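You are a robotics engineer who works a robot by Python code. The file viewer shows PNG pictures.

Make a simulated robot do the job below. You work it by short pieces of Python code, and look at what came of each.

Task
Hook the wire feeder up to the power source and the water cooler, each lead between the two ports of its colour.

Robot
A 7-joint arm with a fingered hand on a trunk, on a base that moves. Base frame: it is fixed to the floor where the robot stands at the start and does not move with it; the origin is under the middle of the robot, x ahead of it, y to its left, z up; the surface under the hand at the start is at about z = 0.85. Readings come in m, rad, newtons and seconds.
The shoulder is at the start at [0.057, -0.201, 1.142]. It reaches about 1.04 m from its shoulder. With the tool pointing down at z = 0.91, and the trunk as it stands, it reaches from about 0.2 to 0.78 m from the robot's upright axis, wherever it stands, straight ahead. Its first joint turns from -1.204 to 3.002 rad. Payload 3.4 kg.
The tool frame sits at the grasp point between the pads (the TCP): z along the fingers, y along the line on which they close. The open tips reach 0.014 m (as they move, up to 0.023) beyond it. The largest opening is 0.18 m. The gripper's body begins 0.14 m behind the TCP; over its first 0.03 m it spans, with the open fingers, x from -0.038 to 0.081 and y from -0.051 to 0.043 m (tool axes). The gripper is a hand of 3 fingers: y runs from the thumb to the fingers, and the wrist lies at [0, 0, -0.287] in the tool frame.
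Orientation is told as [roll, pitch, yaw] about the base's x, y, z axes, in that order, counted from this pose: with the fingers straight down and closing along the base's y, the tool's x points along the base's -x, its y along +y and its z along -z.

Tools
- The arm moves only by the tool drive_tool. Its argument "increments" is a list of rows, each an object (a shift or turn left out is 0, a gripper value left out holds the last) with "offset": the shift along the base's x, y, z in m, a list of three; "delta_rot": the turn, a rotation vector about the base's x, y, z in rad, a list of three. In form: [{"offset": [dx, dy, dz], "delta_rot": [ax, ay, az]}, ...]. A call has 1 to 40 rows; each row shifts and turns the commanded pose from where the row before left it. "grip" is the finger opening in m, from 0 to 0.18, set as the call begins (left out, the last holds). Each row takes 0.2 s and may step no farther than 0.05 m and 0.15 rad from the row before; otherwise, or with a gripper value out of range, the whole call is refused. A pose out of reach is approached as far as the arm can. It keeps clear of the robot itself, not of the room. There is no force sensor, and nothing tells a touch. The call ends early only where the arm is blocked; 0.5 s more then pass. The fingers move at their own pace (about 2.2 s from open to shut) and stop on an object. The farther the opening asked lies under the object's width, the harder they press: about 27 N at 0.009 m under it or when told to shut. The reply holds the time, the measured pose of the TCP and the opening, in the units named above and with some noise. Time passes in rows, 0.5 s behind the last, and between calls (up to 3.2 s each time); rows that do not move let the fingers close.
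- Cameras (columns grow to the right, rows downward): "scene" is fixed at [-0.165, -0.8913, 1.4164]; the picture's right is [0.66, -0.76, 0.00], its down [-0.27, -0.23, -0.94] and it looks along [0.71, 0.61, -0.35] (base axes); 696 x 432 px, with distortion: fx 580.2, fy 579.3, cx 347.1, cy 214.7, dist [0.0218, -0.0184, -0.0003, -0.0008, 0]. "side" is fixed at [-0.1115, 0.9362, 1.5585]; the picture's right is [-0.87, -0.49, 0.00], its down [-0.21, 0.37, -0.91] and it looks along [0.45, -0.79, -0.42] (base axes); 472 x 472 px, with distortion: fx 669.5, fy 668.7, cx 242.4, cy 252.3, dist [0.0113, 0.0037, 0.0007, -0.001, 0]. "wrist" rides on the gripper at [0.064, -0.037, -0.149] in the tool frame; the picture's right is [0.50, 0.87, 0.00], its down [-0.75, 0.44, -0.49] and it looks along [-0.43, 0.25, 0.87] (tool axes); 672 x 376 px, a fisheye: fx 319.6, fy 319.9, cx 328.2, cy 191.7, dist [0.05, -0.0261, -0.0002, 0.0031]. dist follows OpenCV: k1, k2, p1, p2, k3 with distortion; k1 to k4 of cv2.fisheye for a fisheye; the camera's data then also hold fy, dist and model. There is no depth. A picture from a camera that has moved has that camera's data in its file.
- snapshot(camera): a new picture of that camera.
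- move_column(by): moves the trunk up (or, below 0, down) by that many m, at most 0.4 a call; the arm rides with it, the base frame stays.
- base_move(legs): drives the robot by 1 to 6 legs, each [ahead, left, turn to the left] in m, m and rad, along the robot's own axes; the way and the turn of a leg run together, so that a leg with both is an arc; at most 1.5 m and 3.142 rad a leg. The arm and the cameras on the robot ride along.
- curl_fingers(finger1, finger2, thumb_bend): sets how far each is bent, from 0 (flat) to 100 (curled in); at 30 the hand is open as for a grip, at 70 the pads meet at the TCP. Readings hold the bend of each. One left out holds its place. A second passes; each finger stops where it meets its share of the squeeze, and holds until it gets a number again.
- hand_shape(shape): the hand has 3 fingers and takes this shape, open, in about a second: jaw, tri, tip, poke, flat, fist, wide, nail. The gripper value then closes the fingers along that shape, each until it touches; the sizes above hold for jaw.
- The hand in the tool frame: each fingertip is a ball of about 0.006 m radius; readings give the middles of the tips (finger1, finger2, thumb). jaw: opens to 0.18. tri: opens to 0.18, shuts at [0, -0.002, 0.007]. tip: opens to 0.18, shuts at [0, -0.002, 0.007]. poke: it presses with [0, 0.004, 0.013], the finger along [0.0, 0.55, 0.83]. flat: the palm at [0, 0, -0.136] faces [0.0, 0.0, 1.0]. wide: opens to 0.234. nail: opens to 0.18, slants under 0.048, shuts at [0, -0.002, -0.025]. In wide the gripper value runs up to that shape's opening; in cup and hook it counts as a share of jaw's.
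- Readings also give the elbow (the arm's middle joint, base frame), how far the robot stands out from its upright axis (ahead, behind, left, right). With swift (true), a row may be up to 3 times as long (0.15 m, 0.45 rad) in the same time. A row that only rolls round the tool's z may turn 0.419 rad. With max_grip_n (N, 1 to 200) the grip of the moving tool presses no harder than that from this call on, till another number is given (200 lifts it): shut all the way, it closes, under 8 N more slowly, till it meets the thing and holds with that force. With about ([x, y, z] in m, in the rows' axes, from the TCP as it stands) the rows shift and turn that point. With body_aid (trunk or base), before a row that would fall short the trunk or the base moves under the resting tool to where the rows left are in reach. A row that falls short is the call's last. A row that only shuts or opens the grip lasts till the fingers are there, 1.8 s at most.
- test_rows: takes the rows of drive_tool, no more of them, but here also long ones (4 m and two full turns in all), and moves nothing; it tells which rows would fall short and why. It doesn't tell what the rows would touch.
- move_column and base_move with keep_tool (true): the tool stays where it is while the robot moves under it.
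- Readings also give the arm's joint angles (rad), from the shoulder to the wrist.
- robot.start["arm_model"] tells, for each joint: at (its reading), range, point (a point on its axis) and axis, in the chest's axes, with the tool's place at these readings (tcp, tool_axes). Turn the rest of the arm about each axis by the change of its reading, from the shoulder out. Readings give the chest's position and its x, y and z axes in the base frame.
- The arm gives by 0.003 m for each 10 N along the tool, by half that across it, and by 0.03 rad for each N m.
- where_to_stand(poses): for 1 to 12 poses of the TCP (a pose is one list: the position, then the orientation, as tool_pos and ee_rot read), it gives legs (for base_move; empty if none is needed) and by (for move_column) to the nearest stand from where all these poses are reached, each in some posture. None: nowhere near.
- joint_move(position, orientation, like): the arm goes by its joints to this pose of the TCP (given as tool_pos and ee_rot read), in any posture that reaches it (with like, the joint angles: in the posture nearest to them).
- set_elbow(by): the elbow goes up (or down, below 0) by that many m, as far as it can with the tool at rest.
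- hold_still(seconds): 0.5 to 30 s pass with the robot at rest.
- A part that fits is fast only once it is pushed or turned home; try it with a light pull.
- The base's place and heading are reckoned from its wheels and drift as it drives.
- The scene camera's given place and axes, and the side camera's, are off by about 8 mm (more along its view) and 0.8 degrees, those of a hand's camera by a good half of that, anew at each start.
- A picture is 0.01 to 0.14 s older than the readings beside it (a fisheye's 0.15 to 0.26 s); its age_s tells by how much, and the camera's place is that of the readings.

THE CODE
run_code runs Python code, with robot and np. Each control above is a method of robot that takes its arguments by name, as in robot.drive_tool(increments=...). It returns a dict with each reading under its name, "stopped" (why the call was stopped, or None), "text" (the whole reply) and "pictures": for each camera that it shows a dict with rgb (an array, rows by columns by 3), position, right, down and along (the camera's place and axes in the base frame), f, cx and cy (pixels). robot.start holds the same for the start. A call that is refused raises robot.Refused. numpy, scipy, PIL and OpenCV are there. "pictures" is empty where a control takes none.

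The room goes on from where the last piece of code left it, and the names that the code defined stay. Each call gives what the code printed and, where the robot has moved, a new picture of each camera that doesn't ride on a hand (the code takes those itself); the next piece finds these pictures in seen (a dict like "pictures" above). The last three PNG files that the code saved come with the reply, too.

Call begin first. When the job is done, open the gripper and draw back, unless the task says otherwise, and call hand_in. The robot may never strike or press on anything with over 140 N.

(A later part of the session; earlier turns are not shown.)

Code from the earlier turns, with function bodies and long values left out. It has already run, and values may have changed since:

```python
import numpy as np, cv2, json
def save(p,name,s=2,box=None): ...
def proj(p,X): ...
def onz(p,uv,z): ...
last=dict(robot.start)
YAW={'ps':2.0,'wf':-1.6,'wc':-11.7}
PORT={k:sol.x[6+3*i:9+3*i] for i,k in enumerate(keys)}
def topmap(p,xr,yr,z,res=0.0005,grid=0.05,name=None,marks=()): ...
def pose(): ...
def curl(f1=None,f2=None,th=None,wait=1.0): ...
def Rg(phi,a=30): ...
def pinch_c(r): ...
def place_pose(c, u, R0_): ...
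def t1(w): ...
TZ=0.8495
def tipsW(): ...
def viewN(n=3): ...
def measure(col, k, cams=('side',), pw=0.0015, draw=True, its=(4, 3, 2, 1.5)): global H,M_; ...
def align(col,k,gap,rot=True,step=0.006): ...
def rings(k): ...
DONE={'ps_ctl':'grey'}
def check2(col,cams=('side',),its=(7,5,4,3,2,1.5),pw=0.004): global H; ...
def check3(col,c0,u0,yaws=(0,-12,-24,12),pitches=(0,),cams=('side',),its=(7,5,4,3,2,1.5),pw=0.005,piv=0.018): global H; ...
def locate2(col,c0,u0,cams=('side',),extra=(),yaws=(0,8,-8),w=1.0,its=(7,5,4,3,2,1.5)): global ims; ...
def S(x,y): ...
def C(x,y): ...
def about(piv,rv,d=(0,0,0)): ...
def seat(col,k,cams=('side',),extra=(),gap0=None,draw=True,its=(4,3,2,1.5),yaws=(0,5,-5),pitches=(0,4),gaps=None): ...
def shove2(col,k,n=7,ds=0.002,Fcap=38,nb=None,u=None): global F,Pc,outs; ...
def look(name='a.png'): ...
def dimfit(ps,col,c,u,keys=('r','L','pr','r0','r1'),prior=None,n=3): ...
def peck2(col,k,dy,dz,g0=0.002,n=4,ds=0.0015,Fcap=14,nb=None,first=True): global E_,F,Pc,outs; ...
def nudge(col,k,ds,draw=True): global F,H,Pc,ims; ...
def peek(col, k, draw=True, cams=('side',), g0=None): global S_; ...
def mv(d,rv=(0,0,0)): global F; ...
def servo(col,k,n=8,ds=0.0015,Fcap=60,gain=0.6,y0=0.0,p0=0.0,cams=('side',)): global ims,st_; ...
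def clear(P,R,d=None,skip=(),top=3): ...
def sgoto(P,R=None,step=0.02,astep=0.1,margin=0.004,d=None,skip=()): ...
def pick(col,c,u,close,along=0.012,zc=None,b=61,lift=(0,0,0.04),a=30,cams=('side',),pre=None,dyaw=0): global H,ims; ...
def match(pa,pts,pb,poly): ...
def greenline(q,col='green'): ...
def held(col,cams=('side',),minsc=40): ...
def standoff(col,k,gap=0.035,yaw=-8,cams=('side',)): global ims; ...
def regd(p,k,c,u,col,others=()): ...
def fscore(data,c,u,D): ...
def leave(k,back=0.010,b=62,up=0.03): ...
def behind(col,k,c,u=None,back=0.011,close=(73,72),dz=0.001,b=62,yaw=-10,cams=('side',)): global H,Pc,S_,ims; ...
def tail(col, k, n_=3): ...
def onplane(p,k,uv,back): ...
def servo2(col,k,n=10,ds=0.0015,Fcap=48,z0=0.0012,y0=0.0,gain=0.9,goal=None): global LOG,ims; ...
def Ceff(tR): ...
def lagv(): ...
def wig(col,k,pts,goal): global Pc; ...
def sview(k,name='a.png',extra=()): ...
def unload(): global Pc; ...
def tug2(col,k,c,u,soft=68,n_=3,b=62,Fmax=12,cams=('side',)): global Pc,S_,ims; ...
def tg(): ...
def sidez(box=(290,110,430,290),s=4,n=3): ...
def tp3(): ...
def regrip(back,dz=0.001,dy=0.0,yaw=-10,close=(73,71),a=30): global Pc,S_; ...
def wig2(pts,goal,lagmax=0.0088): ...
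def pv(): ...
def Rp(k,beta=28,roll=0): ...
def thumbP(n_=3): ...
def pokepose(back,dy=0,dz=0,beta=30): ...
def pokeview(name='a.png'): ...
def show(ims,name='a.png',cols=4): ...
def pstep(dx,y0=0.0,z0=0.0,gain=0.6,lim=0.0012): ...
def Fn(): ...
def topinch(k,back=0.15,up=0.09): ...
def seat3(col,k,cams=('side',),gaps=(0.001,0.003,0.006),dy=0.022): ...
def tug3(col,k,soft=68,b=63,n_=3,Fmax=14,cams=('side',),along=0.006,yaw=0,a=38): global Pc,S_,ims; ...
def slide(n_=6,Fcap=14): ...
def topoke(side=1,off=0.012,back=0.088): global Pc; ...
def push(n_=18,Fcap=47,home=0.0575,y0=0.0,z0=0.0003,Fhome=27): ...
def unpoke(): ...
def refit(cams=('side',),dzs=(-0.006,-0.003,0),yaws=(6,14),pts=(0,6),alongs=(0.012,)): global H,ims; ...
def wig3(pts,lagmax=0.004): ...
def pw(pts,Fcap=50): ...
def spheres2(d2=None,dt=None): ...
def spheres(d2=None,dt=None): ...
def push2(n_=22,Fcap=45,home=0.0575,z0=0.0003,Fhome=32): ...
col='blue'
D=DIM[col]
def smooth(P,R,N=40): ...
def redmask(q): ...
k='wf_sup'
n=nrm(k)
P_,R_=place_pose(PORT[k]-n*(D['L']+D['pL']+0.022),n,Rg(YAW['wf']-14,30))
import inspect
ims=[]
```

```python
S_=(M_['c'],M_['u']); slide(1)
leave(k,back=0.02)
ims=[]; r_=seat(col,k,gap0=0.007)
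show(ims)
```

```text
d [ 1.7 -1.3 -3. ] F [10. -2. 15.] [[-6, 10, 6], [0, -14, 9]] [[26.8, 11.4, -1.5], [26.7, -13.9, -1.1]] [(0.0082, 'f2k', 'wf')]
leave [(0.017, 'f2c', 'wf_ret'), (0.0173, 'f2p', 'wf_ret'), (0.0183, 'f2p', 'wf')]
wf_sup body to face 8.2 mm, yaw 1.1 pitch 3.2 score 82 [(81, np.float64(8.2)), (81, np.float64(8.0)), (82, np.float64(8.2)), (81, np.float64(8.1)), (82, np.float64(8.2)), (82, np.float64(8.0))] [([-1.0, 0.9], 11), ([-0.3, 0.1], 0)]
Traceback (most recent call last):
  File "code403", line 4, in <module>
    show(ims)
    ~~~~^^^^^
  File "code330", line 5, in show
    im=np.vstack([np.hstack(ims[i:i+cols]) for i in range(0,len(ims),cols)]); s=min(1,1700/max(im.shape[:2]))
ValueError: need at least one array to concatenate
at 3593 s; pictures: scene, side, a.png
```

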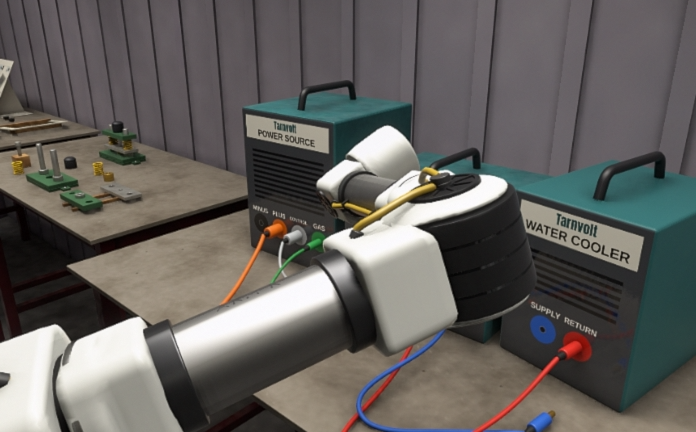

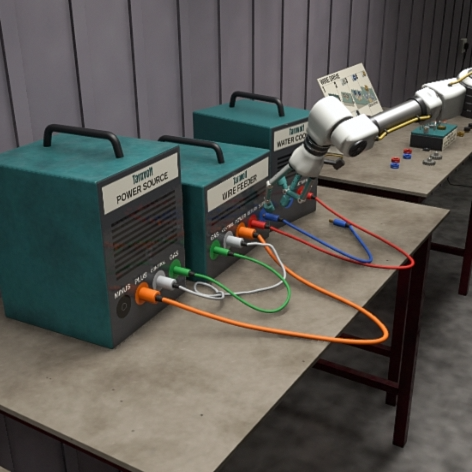

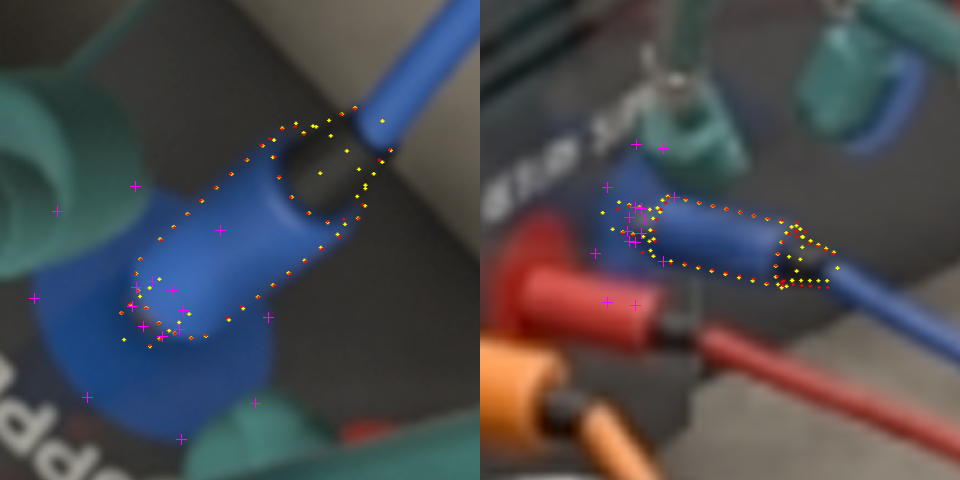

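```python
side=1
topoke(side=side,off=0.012,back=0.088)
pokeview('b.png')
```

```text
every row is in reach
[0.1063, -0.8152, 1.1388]
[87.8  8.8  0.3] [0.1283, -0.7919, 1.1073]
at 3605 s; pictures: scene, side, b.png
```

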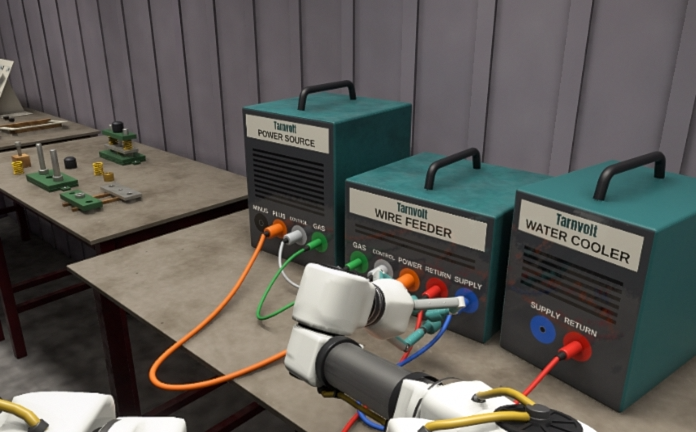

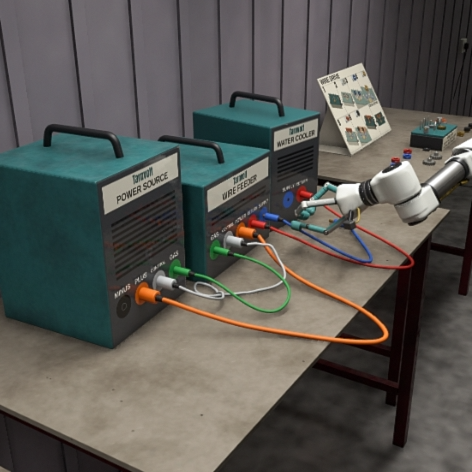

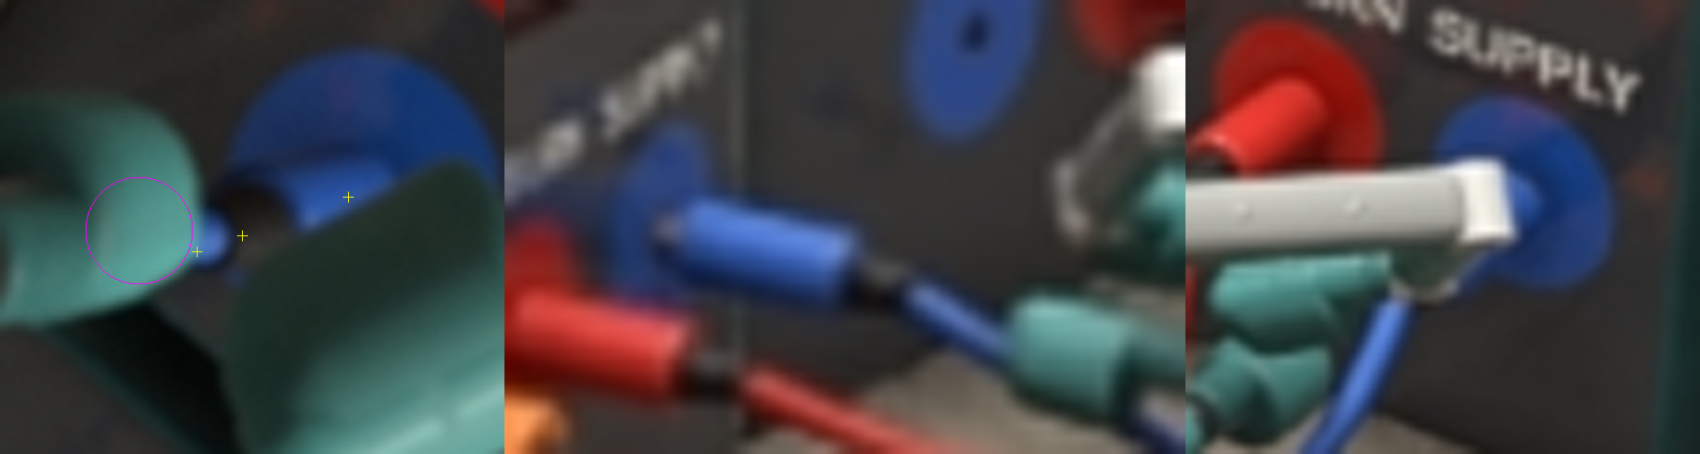

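```python
for dx,y0 in ((.004,.006*side),(.004,.003*side),(.003,.001*side),(.003,0),(.002,0)): pstep(dx,y0,-0.0005,gain=0.8,lim=0.003)
pokeview('b.png')
```

```text
thumb [82.   5.3  0.1] lag [-1.8  1.4 -0.6] [-0.4  0.   6.9]
thumb [78.3  3.4  1.1] lag [-1.5  1.4 -2.1] [-0.4  0.   6.9]
thumb [76.3  1.7 -1.2] lag [-0.5  1.2 -1. ] [-0.4  0.   6.9]
thumb [74.4  0.8 -2.1] lag [0.6 0.8 0.4] [-0.4  0.   6.9]
thumb [72.7 -0.3  0.3] lag [ 0.9  1.3 -0.7] [-0.4  0.   6.9]
at 3612 s; pictures: scene, side, b.png
```

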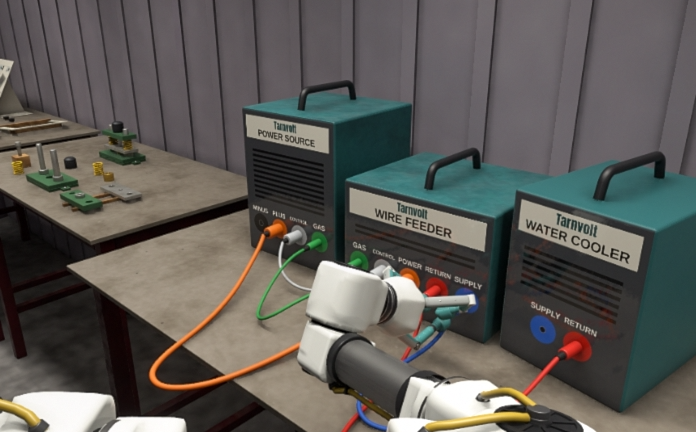

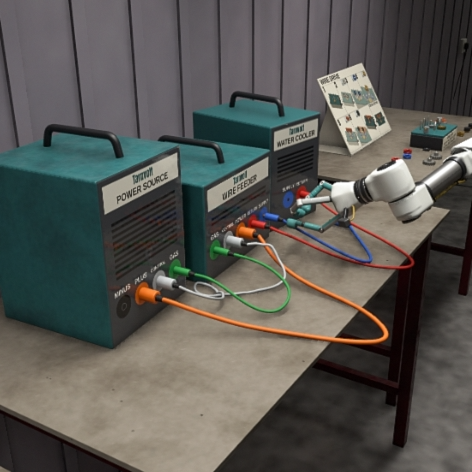

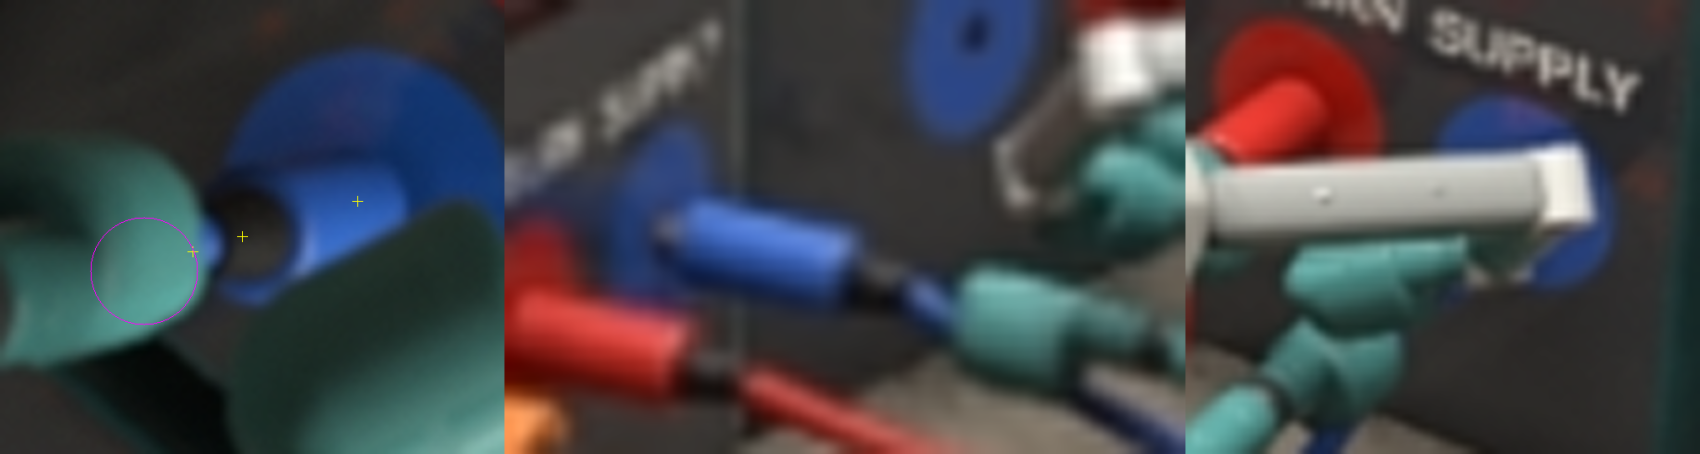

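```python
push2()
pokeview('b.png')
```

```text
thumb [70.6 -0.6  0.4] lag [ 1.2  1.7 -1.4] F 3
thumb [69.7  0.7 -0.5] lag [0.9 1.2 0.4] F 4
thumb [65.3  0.9 -1.1] lag [-0.4  0.8  0.8] F -1
thumb [65.   0.7 -0.2] lag [0.8 0.4 0.7] F 4
thumb [65.9 -1.4  1.9] lag [ 2.1  1.9 -0.2] F 8
thumb [63.3 -0.3 -0.5] lag [1.  1.6 1.2] F 6
thumb [62.6  0.3  0.4] lag [2.4 1.6 0.3] F 11
thumb [61.1  0.6 -0.3] lag [2.1 1.1 1. ] F 10
thumb [61.   0.7  0.1] lag [3.4 0.6 0.9] F 15
thumb [60.5  0.6  0.8] lag [ 4.3  0.4 -0.3] F 18
thumb [59.6 -0.1 -1.2] lag [4.9 0.8 1.5] F 23
thumb [56.5 -1.1 -0.9] lag [4.6 0.9 0.4] F 20
thumb [57.8  0.3  0.4] lag [5.6 1.5 1. ] F 25
thumb [58.1 -0.2  1.2] lag [7.4 1.  0.2] F 31
thumb [54.  -0.2 -0.6] lag [ 4.7 -0.   1.6] F 22
thumb [55.5 -0.1 -0.9] lag [ 7.7 -0.1  2.3] F 36
at 3632 s; pictures: scene, side, b.png
```

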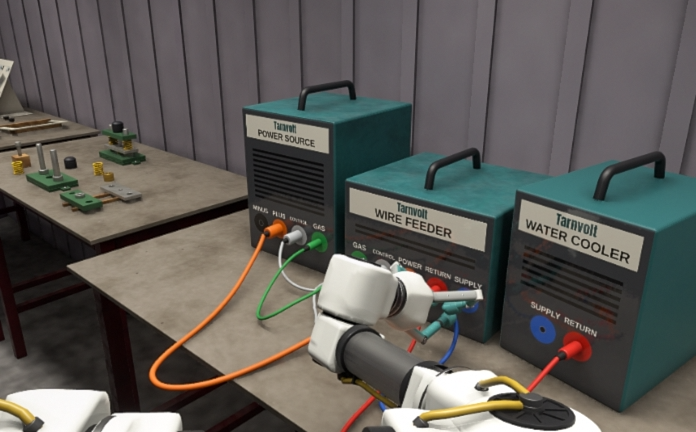

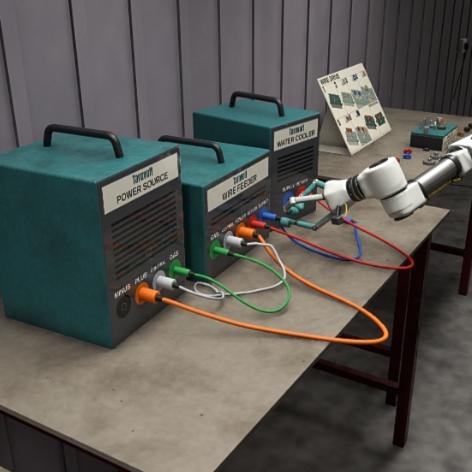

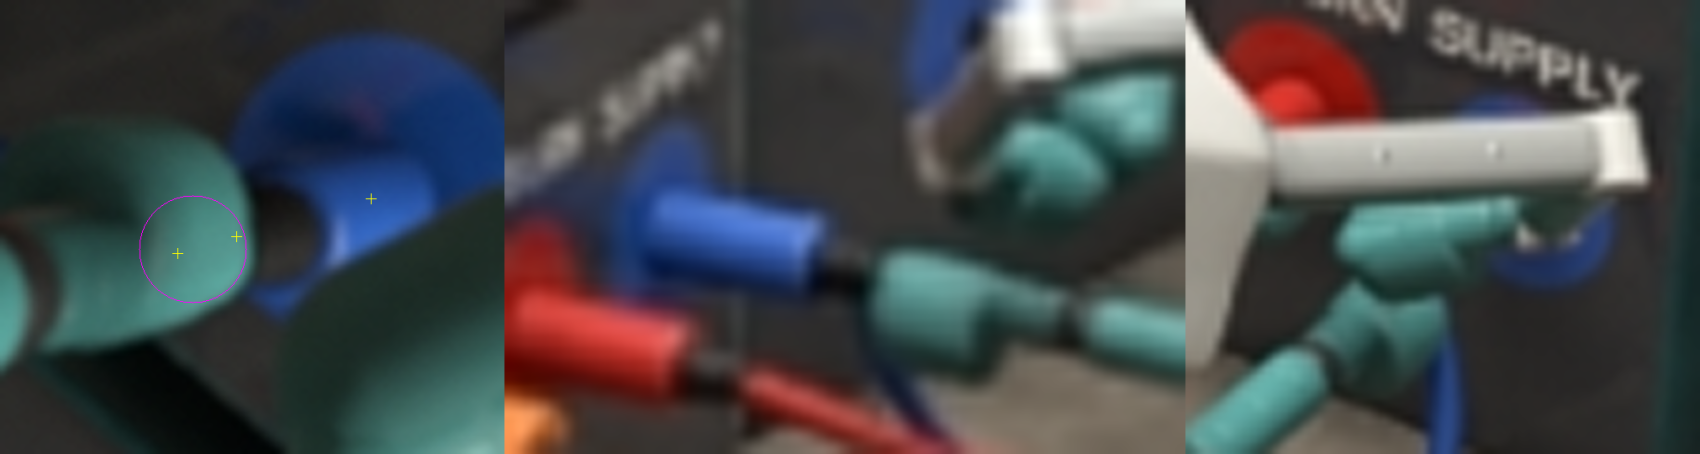

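```python
unpoke()
r_=seat3(col,k)
```

```text
fingers [100.0, 60.0, 60.0] (np.float64(49.6), [[-25, 14, 8], [0, -30, 8]]) [0.1234, -0.7555, 1.2799]
wf_sup body to face 0.6 mm, yaw 1.0 pitch 0.2 score 71 [(70, np.float64(0.5)), (70, np.float64(0.4)), (71, np.float64(0.6)), (71, np.float64(0.6)), (67, np.float64(2.7)), (68, np.float64(3.4))] [([-0.6, -1.4], 14), ([-0.3, 0.1], 0)]
at 3653 s; pictures: scene, side, a.png, b.png
```

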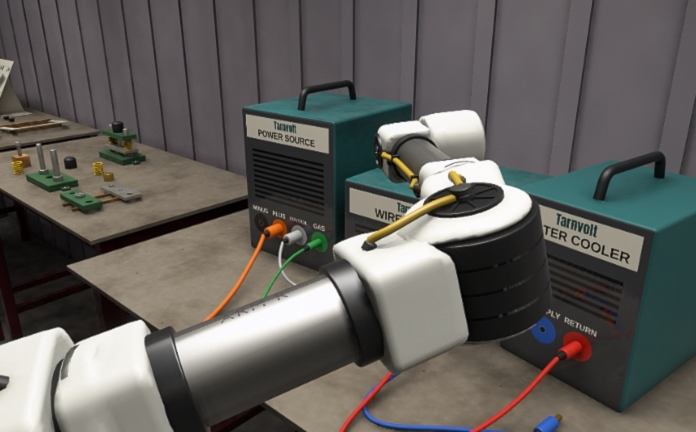

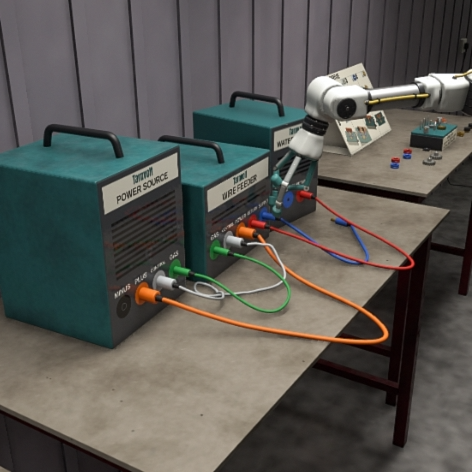

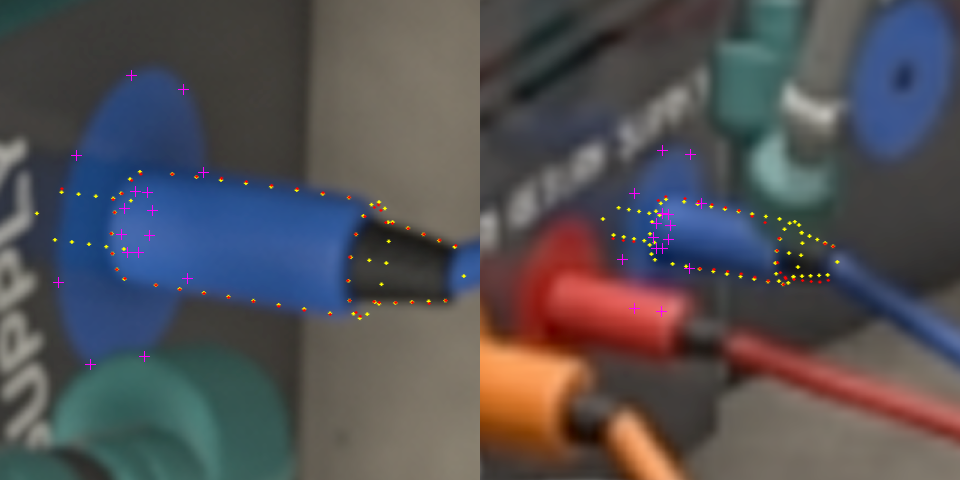

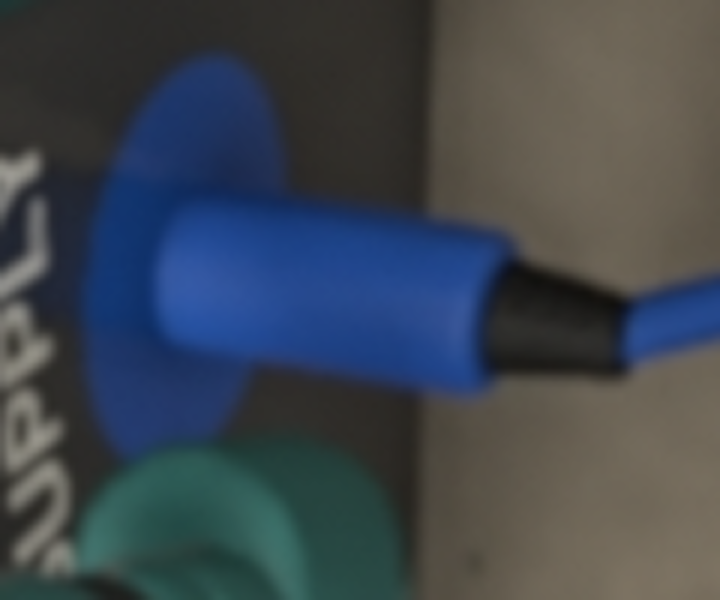

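```python
sgoto(PORT[k]-n*0.08+[0,0,0.05],Rg(YAW['wf']+5,35))
tug3(col,k)
r_=seat3(col,k)
```

```text
goto err [-0.0007  0.0029  0.0012] 0.008 None
[(0.0149, 'f2p', 'wf_ret'), (0.0156, 'f2c', 'wf_ret'), (0.0176, 'f2k', 'wf_ret')]
[100.0, 66.0, 68.0] [[33.1, 13.4, -2.0], [32.5, -10.8, -2.3]]
short 1.1 yaw -1.4 pitch 2.5 sc 57 [1.1, 0.9, 0.9]
d [-1.1  0.  -0.4] F [-4. -1.  1.] [[-12, 9, 8], [0, -12, 8]] short 1.3 yaw -1.6 pitch 2.7 sc 57 [2.0, 1.3, 1.1]
[[33.8, 13.8, -2.4], [33.6, -10.6, -2.7]]
d [-0.5 -1.2  0.5] F [-13.   7.  -4.] [[-13, 8, 9], [0, -12, 8]] short 1.9 yaw -1.5 pitch 2.6 sc 61 [1.9, 1.5, 1.3]
[[33.1, 12.1, -1.8], [34.1, -11.8, -2.3]]
d [-3.   0.9 -2. ] F [-4.  0.  7.] [[-16, 6, 9], [0, -9, 6]] short 1.8 yaw 0.2 pitch 1.7 sc 52 [1.8, 1.6, 1.7]
[[33.3, 12.5, -1.9], [40.1, -7.6, -4.1]]
leave [(0.0145, 'f2p', 'wf_ret'), (0.015, 'f2c', 'wf_ret'), (0.0165, 'f2k', 'wf_ret')]
goto err [ 0.0014 -0.0025  0.0013] 0.01 None
wf_sup body to face 0.8 mm, yaw -0.3 pitch -0.0 score 78 [(76, np.float64(0.8)), (76, np.float64(0.8)), (77, np.float64(0.8)), (78, np.float64(0.8)), (78, np.float64(3.9)), (75, np.float64(4.1))] [([-2.0, -1.0], 18), ([-0.3, 0.1], 0)]
at 3676 s; pictures: scene, side, c.png, a.png, b.png
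```

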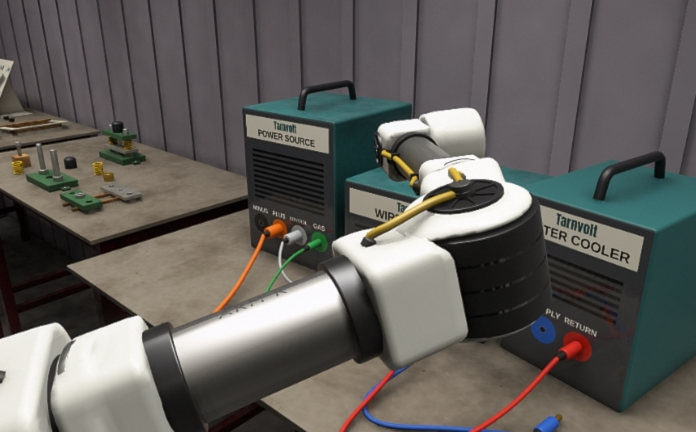

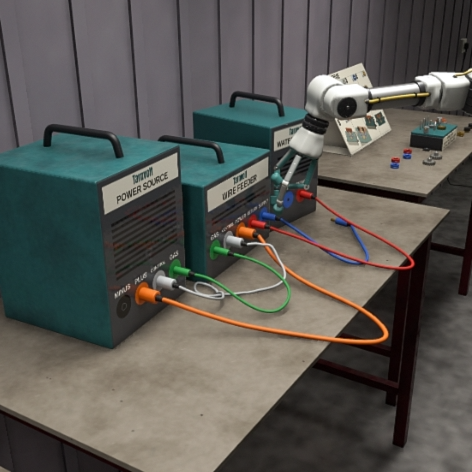

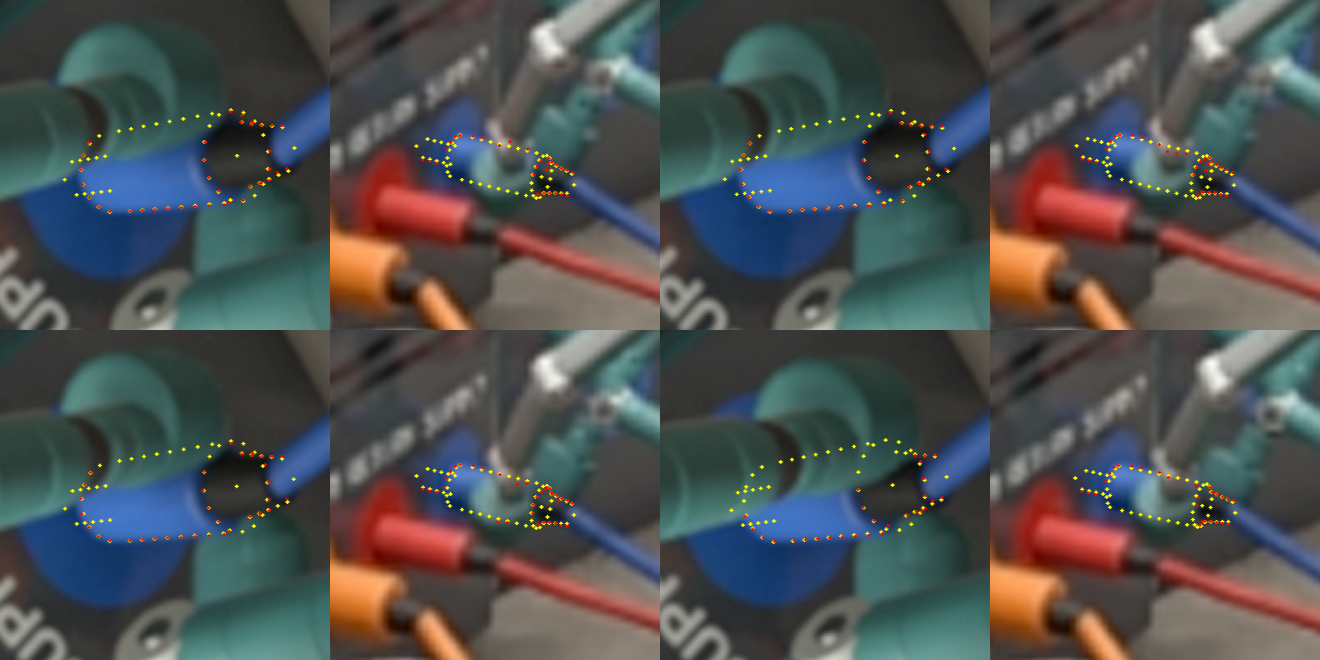

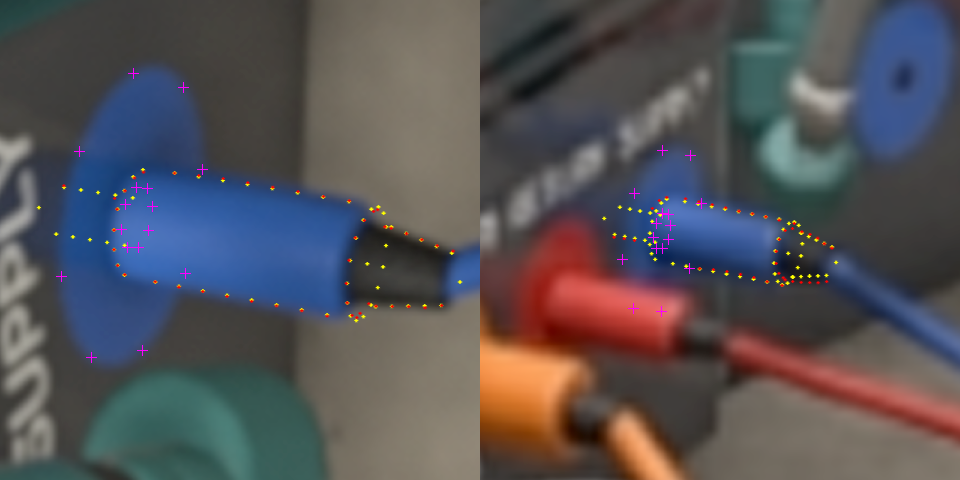

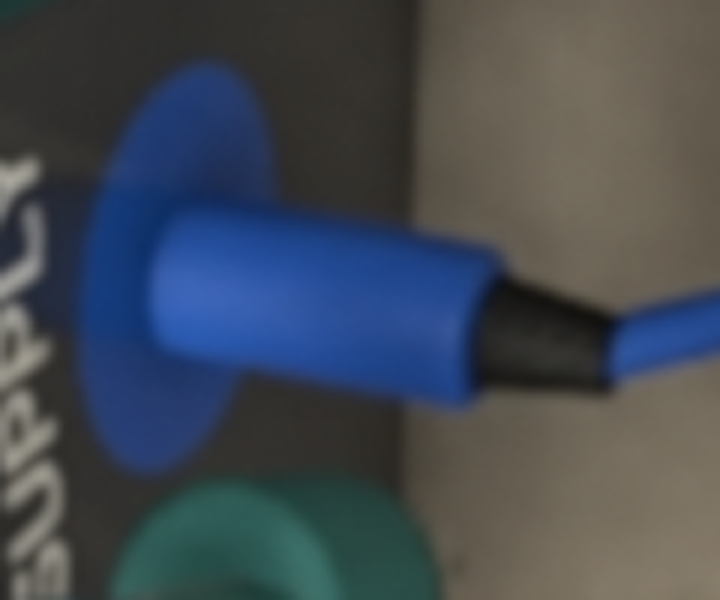

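```python
DONE[k]=col
print(pose())
sgoto(np.array([0.50,-0.50,1.03]),Rg(0,30))
sgoto(np.array([0.47,-0.62,1.03]),Rg(-10,25))
p=robot.snapshot(camera='wrist')['pictures']['wrist']
from PIL import Image
Image.fromarray(p['rgb']).resize((1344,752),Image.LANCZOS).save('a.png')
```

```text
(array([ 0.5735, -0.4499,  0.97  ]), array([[-0.3594, -0.8899,  0.2809],
       [-0.8861,  0.4198,  0.1965],
       [-0.2928, -0.1783, -0.9394]]))
at 3680 s; pictures: scene, side, a.png
```

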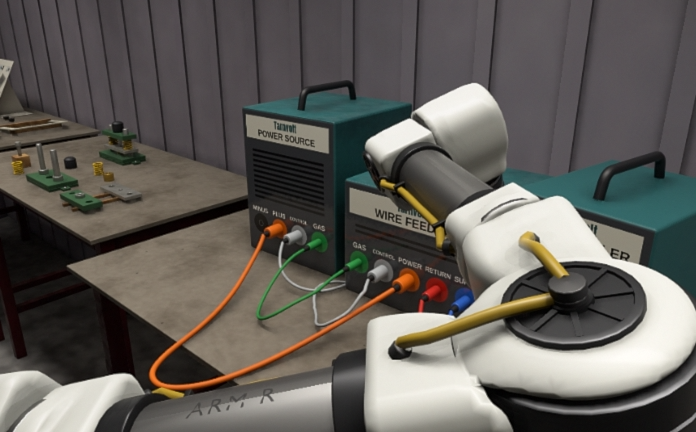

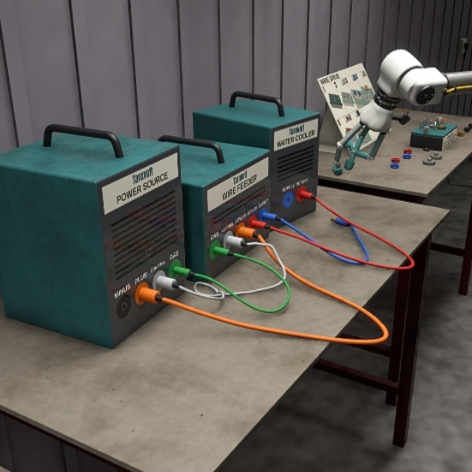

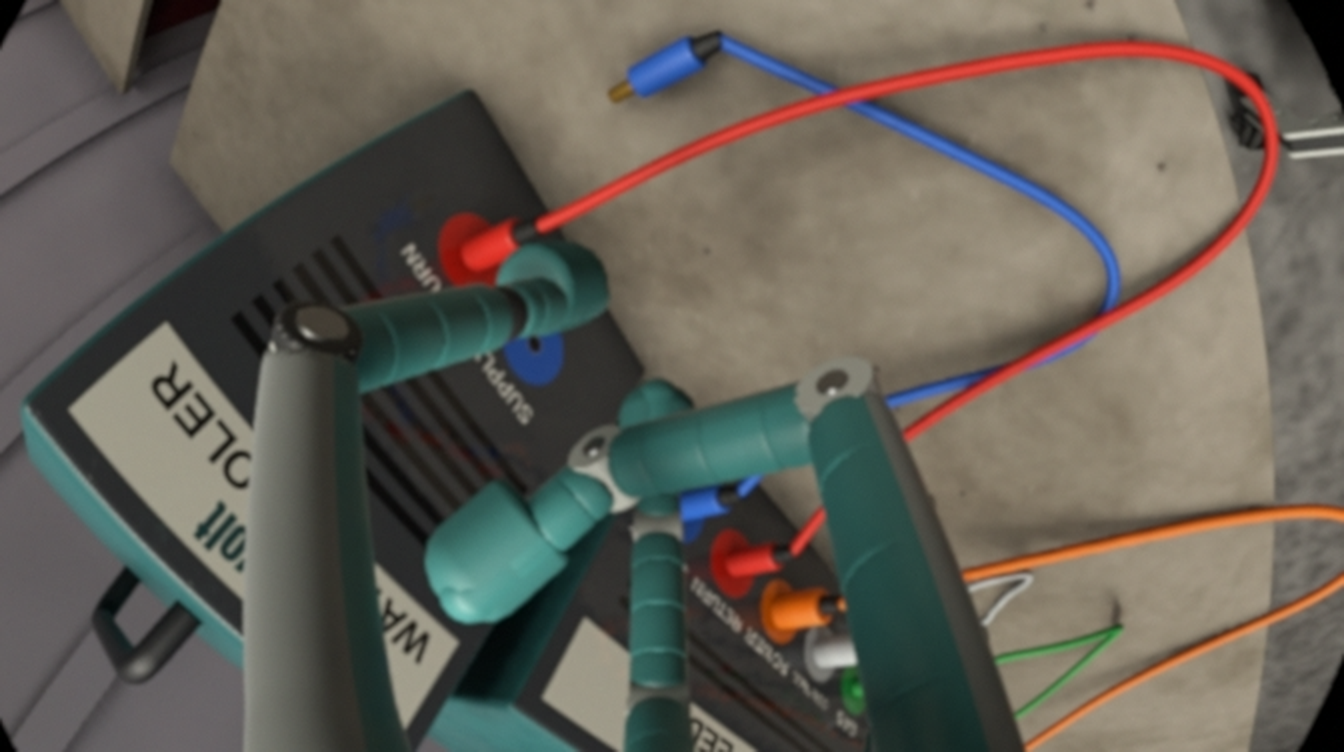

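```python
p0=p
for nm,uv in dict(tip=(614,97),front=(634,85),back=(700,52),boot=(722,40),c1=(800,78),c2=(900,125),c3=(1000,172),c4=(1090,230),c5=(1112,280)).items():
    print(nm, onz(p,(uv[0]/2,uv[1]/2),TZ+(0.0084 if nm in('tip','front','back','boot') else 0.003)).round(4))
ps=seen['side']
# red leg: rays from the wrist, projected in the side picture
from PIL import ImageDraw
im=Image.fromarray(ps['rgb']).crop((270,160,440,300)).resize((1360,1120),Image.LANCZOS); d=ImageDraw.Draw(im)
for uv in [(545,222),(620,188),(700,150),(780,118),(850,95),(950,72),(1100,50),(1250,80)]:
    for z in np.arange(0.85,0.93,0.01):
        X=onz(p,(uv[0]/2,uv[1]/2),z); q=np.ravel(proj(ps,X)); x,y=(q[0]+.5-270)*8,(q[1]+.5-160)*8
        d.ellipse((x-2,y-2,x+2,y+2),fill='yellow'); d.text((x+4,y-4),'%d'%round(z*100),fill='white')
im.save('b.png')
topmap(p,(0.25,0.68),(-0.80,-0.38),TZ+0.005,name='c.png')
```

```text
tip [ 0.5267 -0.6945  0.8579]
front [ 0.5134 -0.6925  0.8579]
back [ 0.4751 -0.6844  0.8579]
boot [ 0.4628 -0.6824  0.8579]
c1 [ 0.4458 -0.647   0.8525]
c2 [ 0.4192 -0.604   0.8525]
c3 [ 0.3897 -0.5617  0.8525]
c4 [ 0.3627 -0.5153  0.8525]
c5 [ 0.3622 -0.4847  0.8525]
at 3680 s; pictures: b.png, c.png
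```

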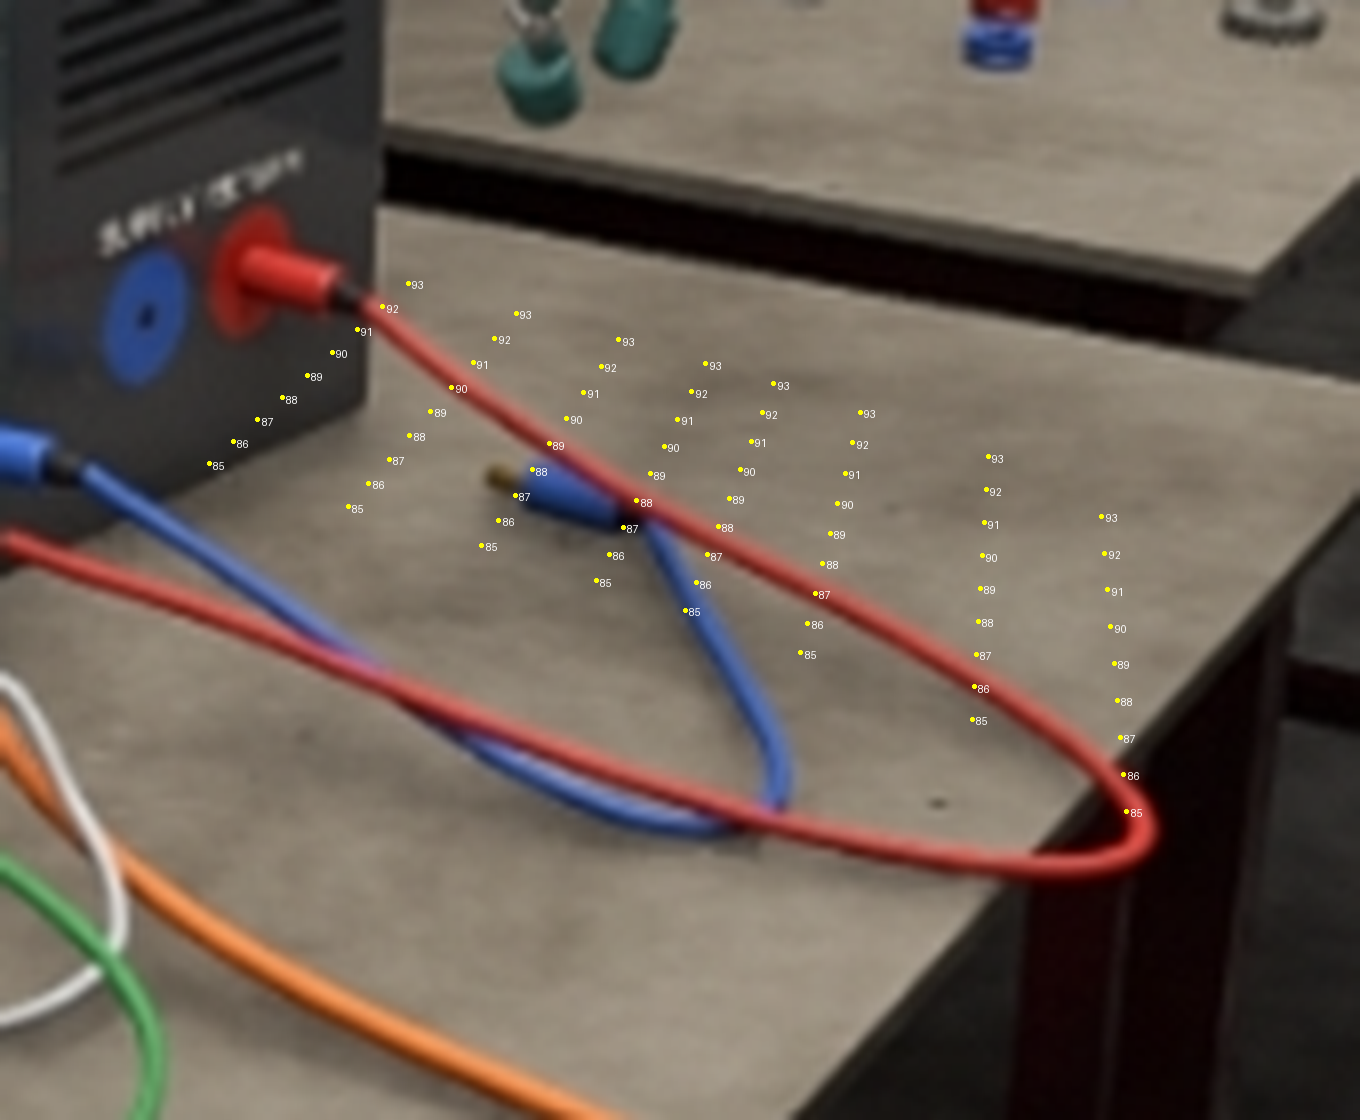

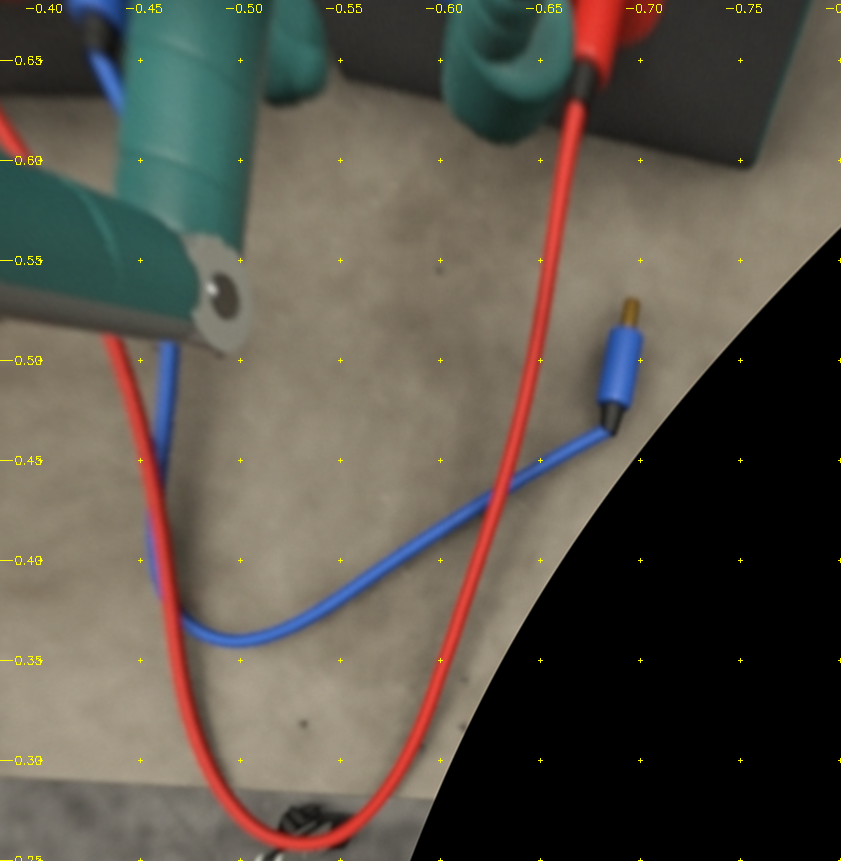

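```python
print(last['bend'],last['fingertips'],last['elbow'])
print(t1([(np.array([0.40,-0.575,0.95]),Rg(-55,25)),(np.array([0.40,-0.575,0.86]),Rg(-55,25)),(np.array([0.37,-0.50,0.87]),Rg(-45,25))]))
```

```text
[100.0, 63.0, 62.0] [[-0.0378, -0.0215, -0.0691], [-0.0191, 0.0111, 0.0076], [0.0003, -0.0231, 0.0073]] [0.0556, -0.8305, 1.2557]
every row is in reach
at 3680 s; pictures: scene, side
```

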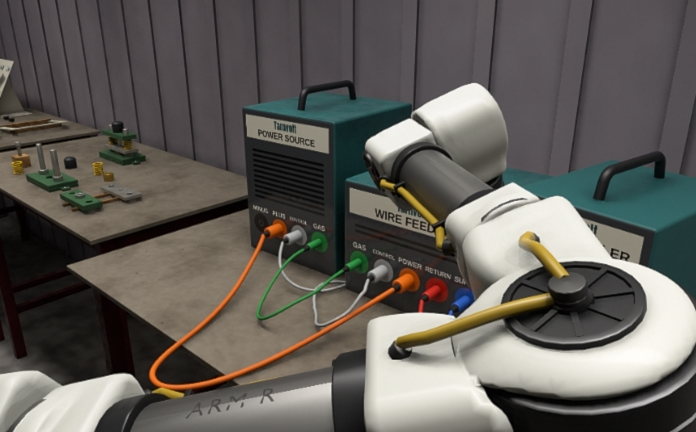

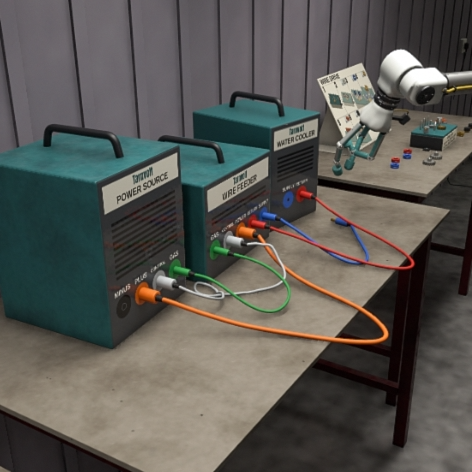

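```python
Rc=Rg(-50,20); G=np.array([0.401,-0.578,0.86]); pc=pinch_c(0.003); print(pc)
sgoto(G-Rc@pc+[0,0,0.13],Rc,step=0.02); print(last['elbow'])
sgoto(G-Rc@pc+[0,0,0.05],Rc,step=0.015); print(last['elbow'])
p=viewN(2); save(p,'a.png',2); print(tipsW().round(4))
topmap(p,(0.30,0.56),(-0.74,-0.42),TZ+0.003,name='c.png',res=0.0004)
```

```text
[-0.0045 -0.0026  0.007 ]
[0.1025, -0.7883, 1.2791]
[0.1057, -0.791, 1.2428]
[[ 0.4065 -0.5863  0.9925]
 [ 0.4178 -0.5708  0.9093]
 [ 0.3877 -0.5961  0.9098]]
at 3685 s; pictures: scene, side, a.png, c.png
```

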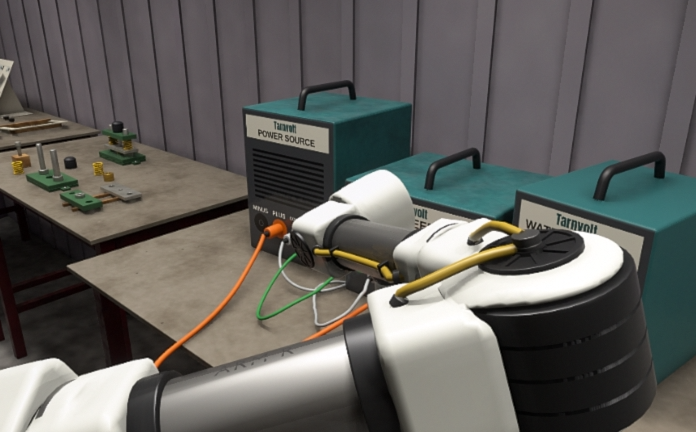

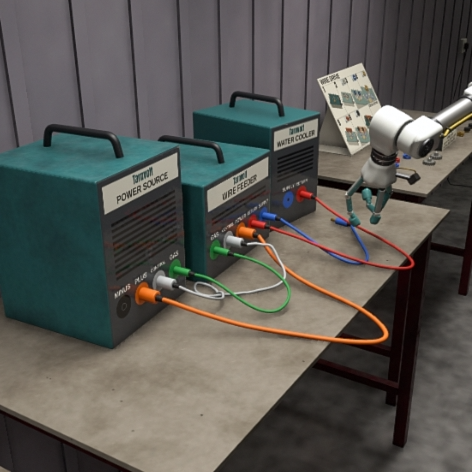

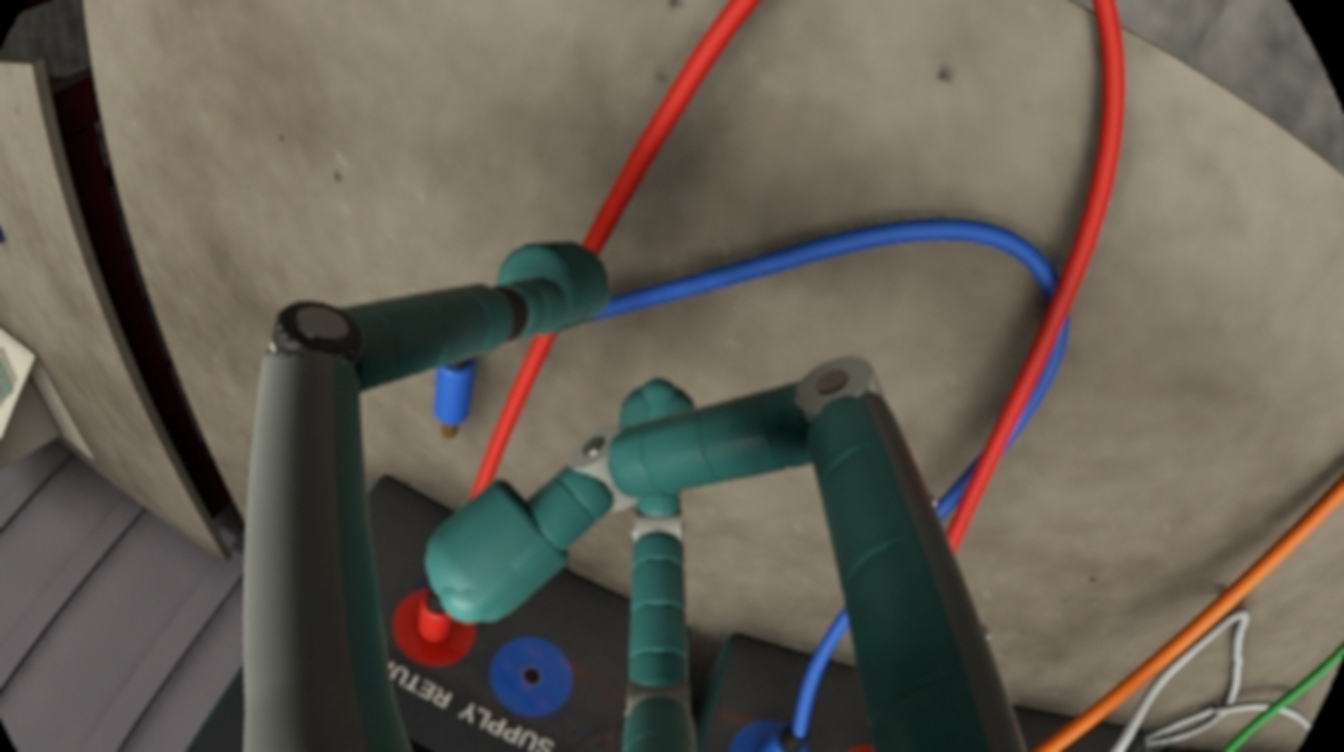

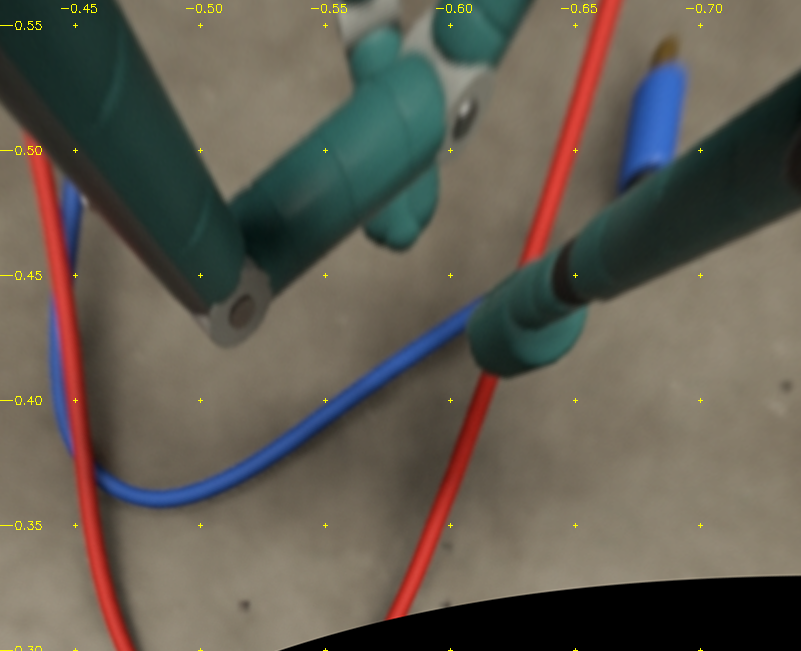

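```python
Rc=Rg(-54,20); G=np.array([0.3945,-0.553,0.86])
P_=G-Rc@pc
sgoto(P_+[0,0,0.03],Rc,step=0.01); curl(None,64,64,wait=0.5)
T=P_+np.array(last['fingertips'])@Rc.T; P_[2]+=0.8590-T[1:,2].min(); print(P_)
sgoto(P_+[0,0,0.012],Rc,step=0.006)
p=viewN(2); print(tipsW().round(4)); 
im=Image.fromarray(p['rgb']).resize((1344,752),Image.LANCZOS); d=ImageDraw.Draw(im)
tm=tipsW()[1:].mean(0)
for X,cc in ((np.r_[tm[:2],TZ+0.003],'yellow'),(np.r_[tipsW()[1][:2],TZ+0.003],'magenta'),(np.r_[tipsW()[2][:2],TZ+0.003],'magenta')):
    q=(np.ravel(proj(p,X))+.5)*2; d.ellipse((q[0]-4,q[1]-4,q[0]+4,q[1]+4),outline=cc)
im.save('a.png')
```

```text
[ 0.3902 -0.5471  0.8628]
[[ 0.4006 -0.5601  0.9551]
 [ 0.4115 -0.5456  0.8722]
 [ 0.3831 -0.5659  0.8715]]
at 3689 s; pictures: scene, side, a.png
```

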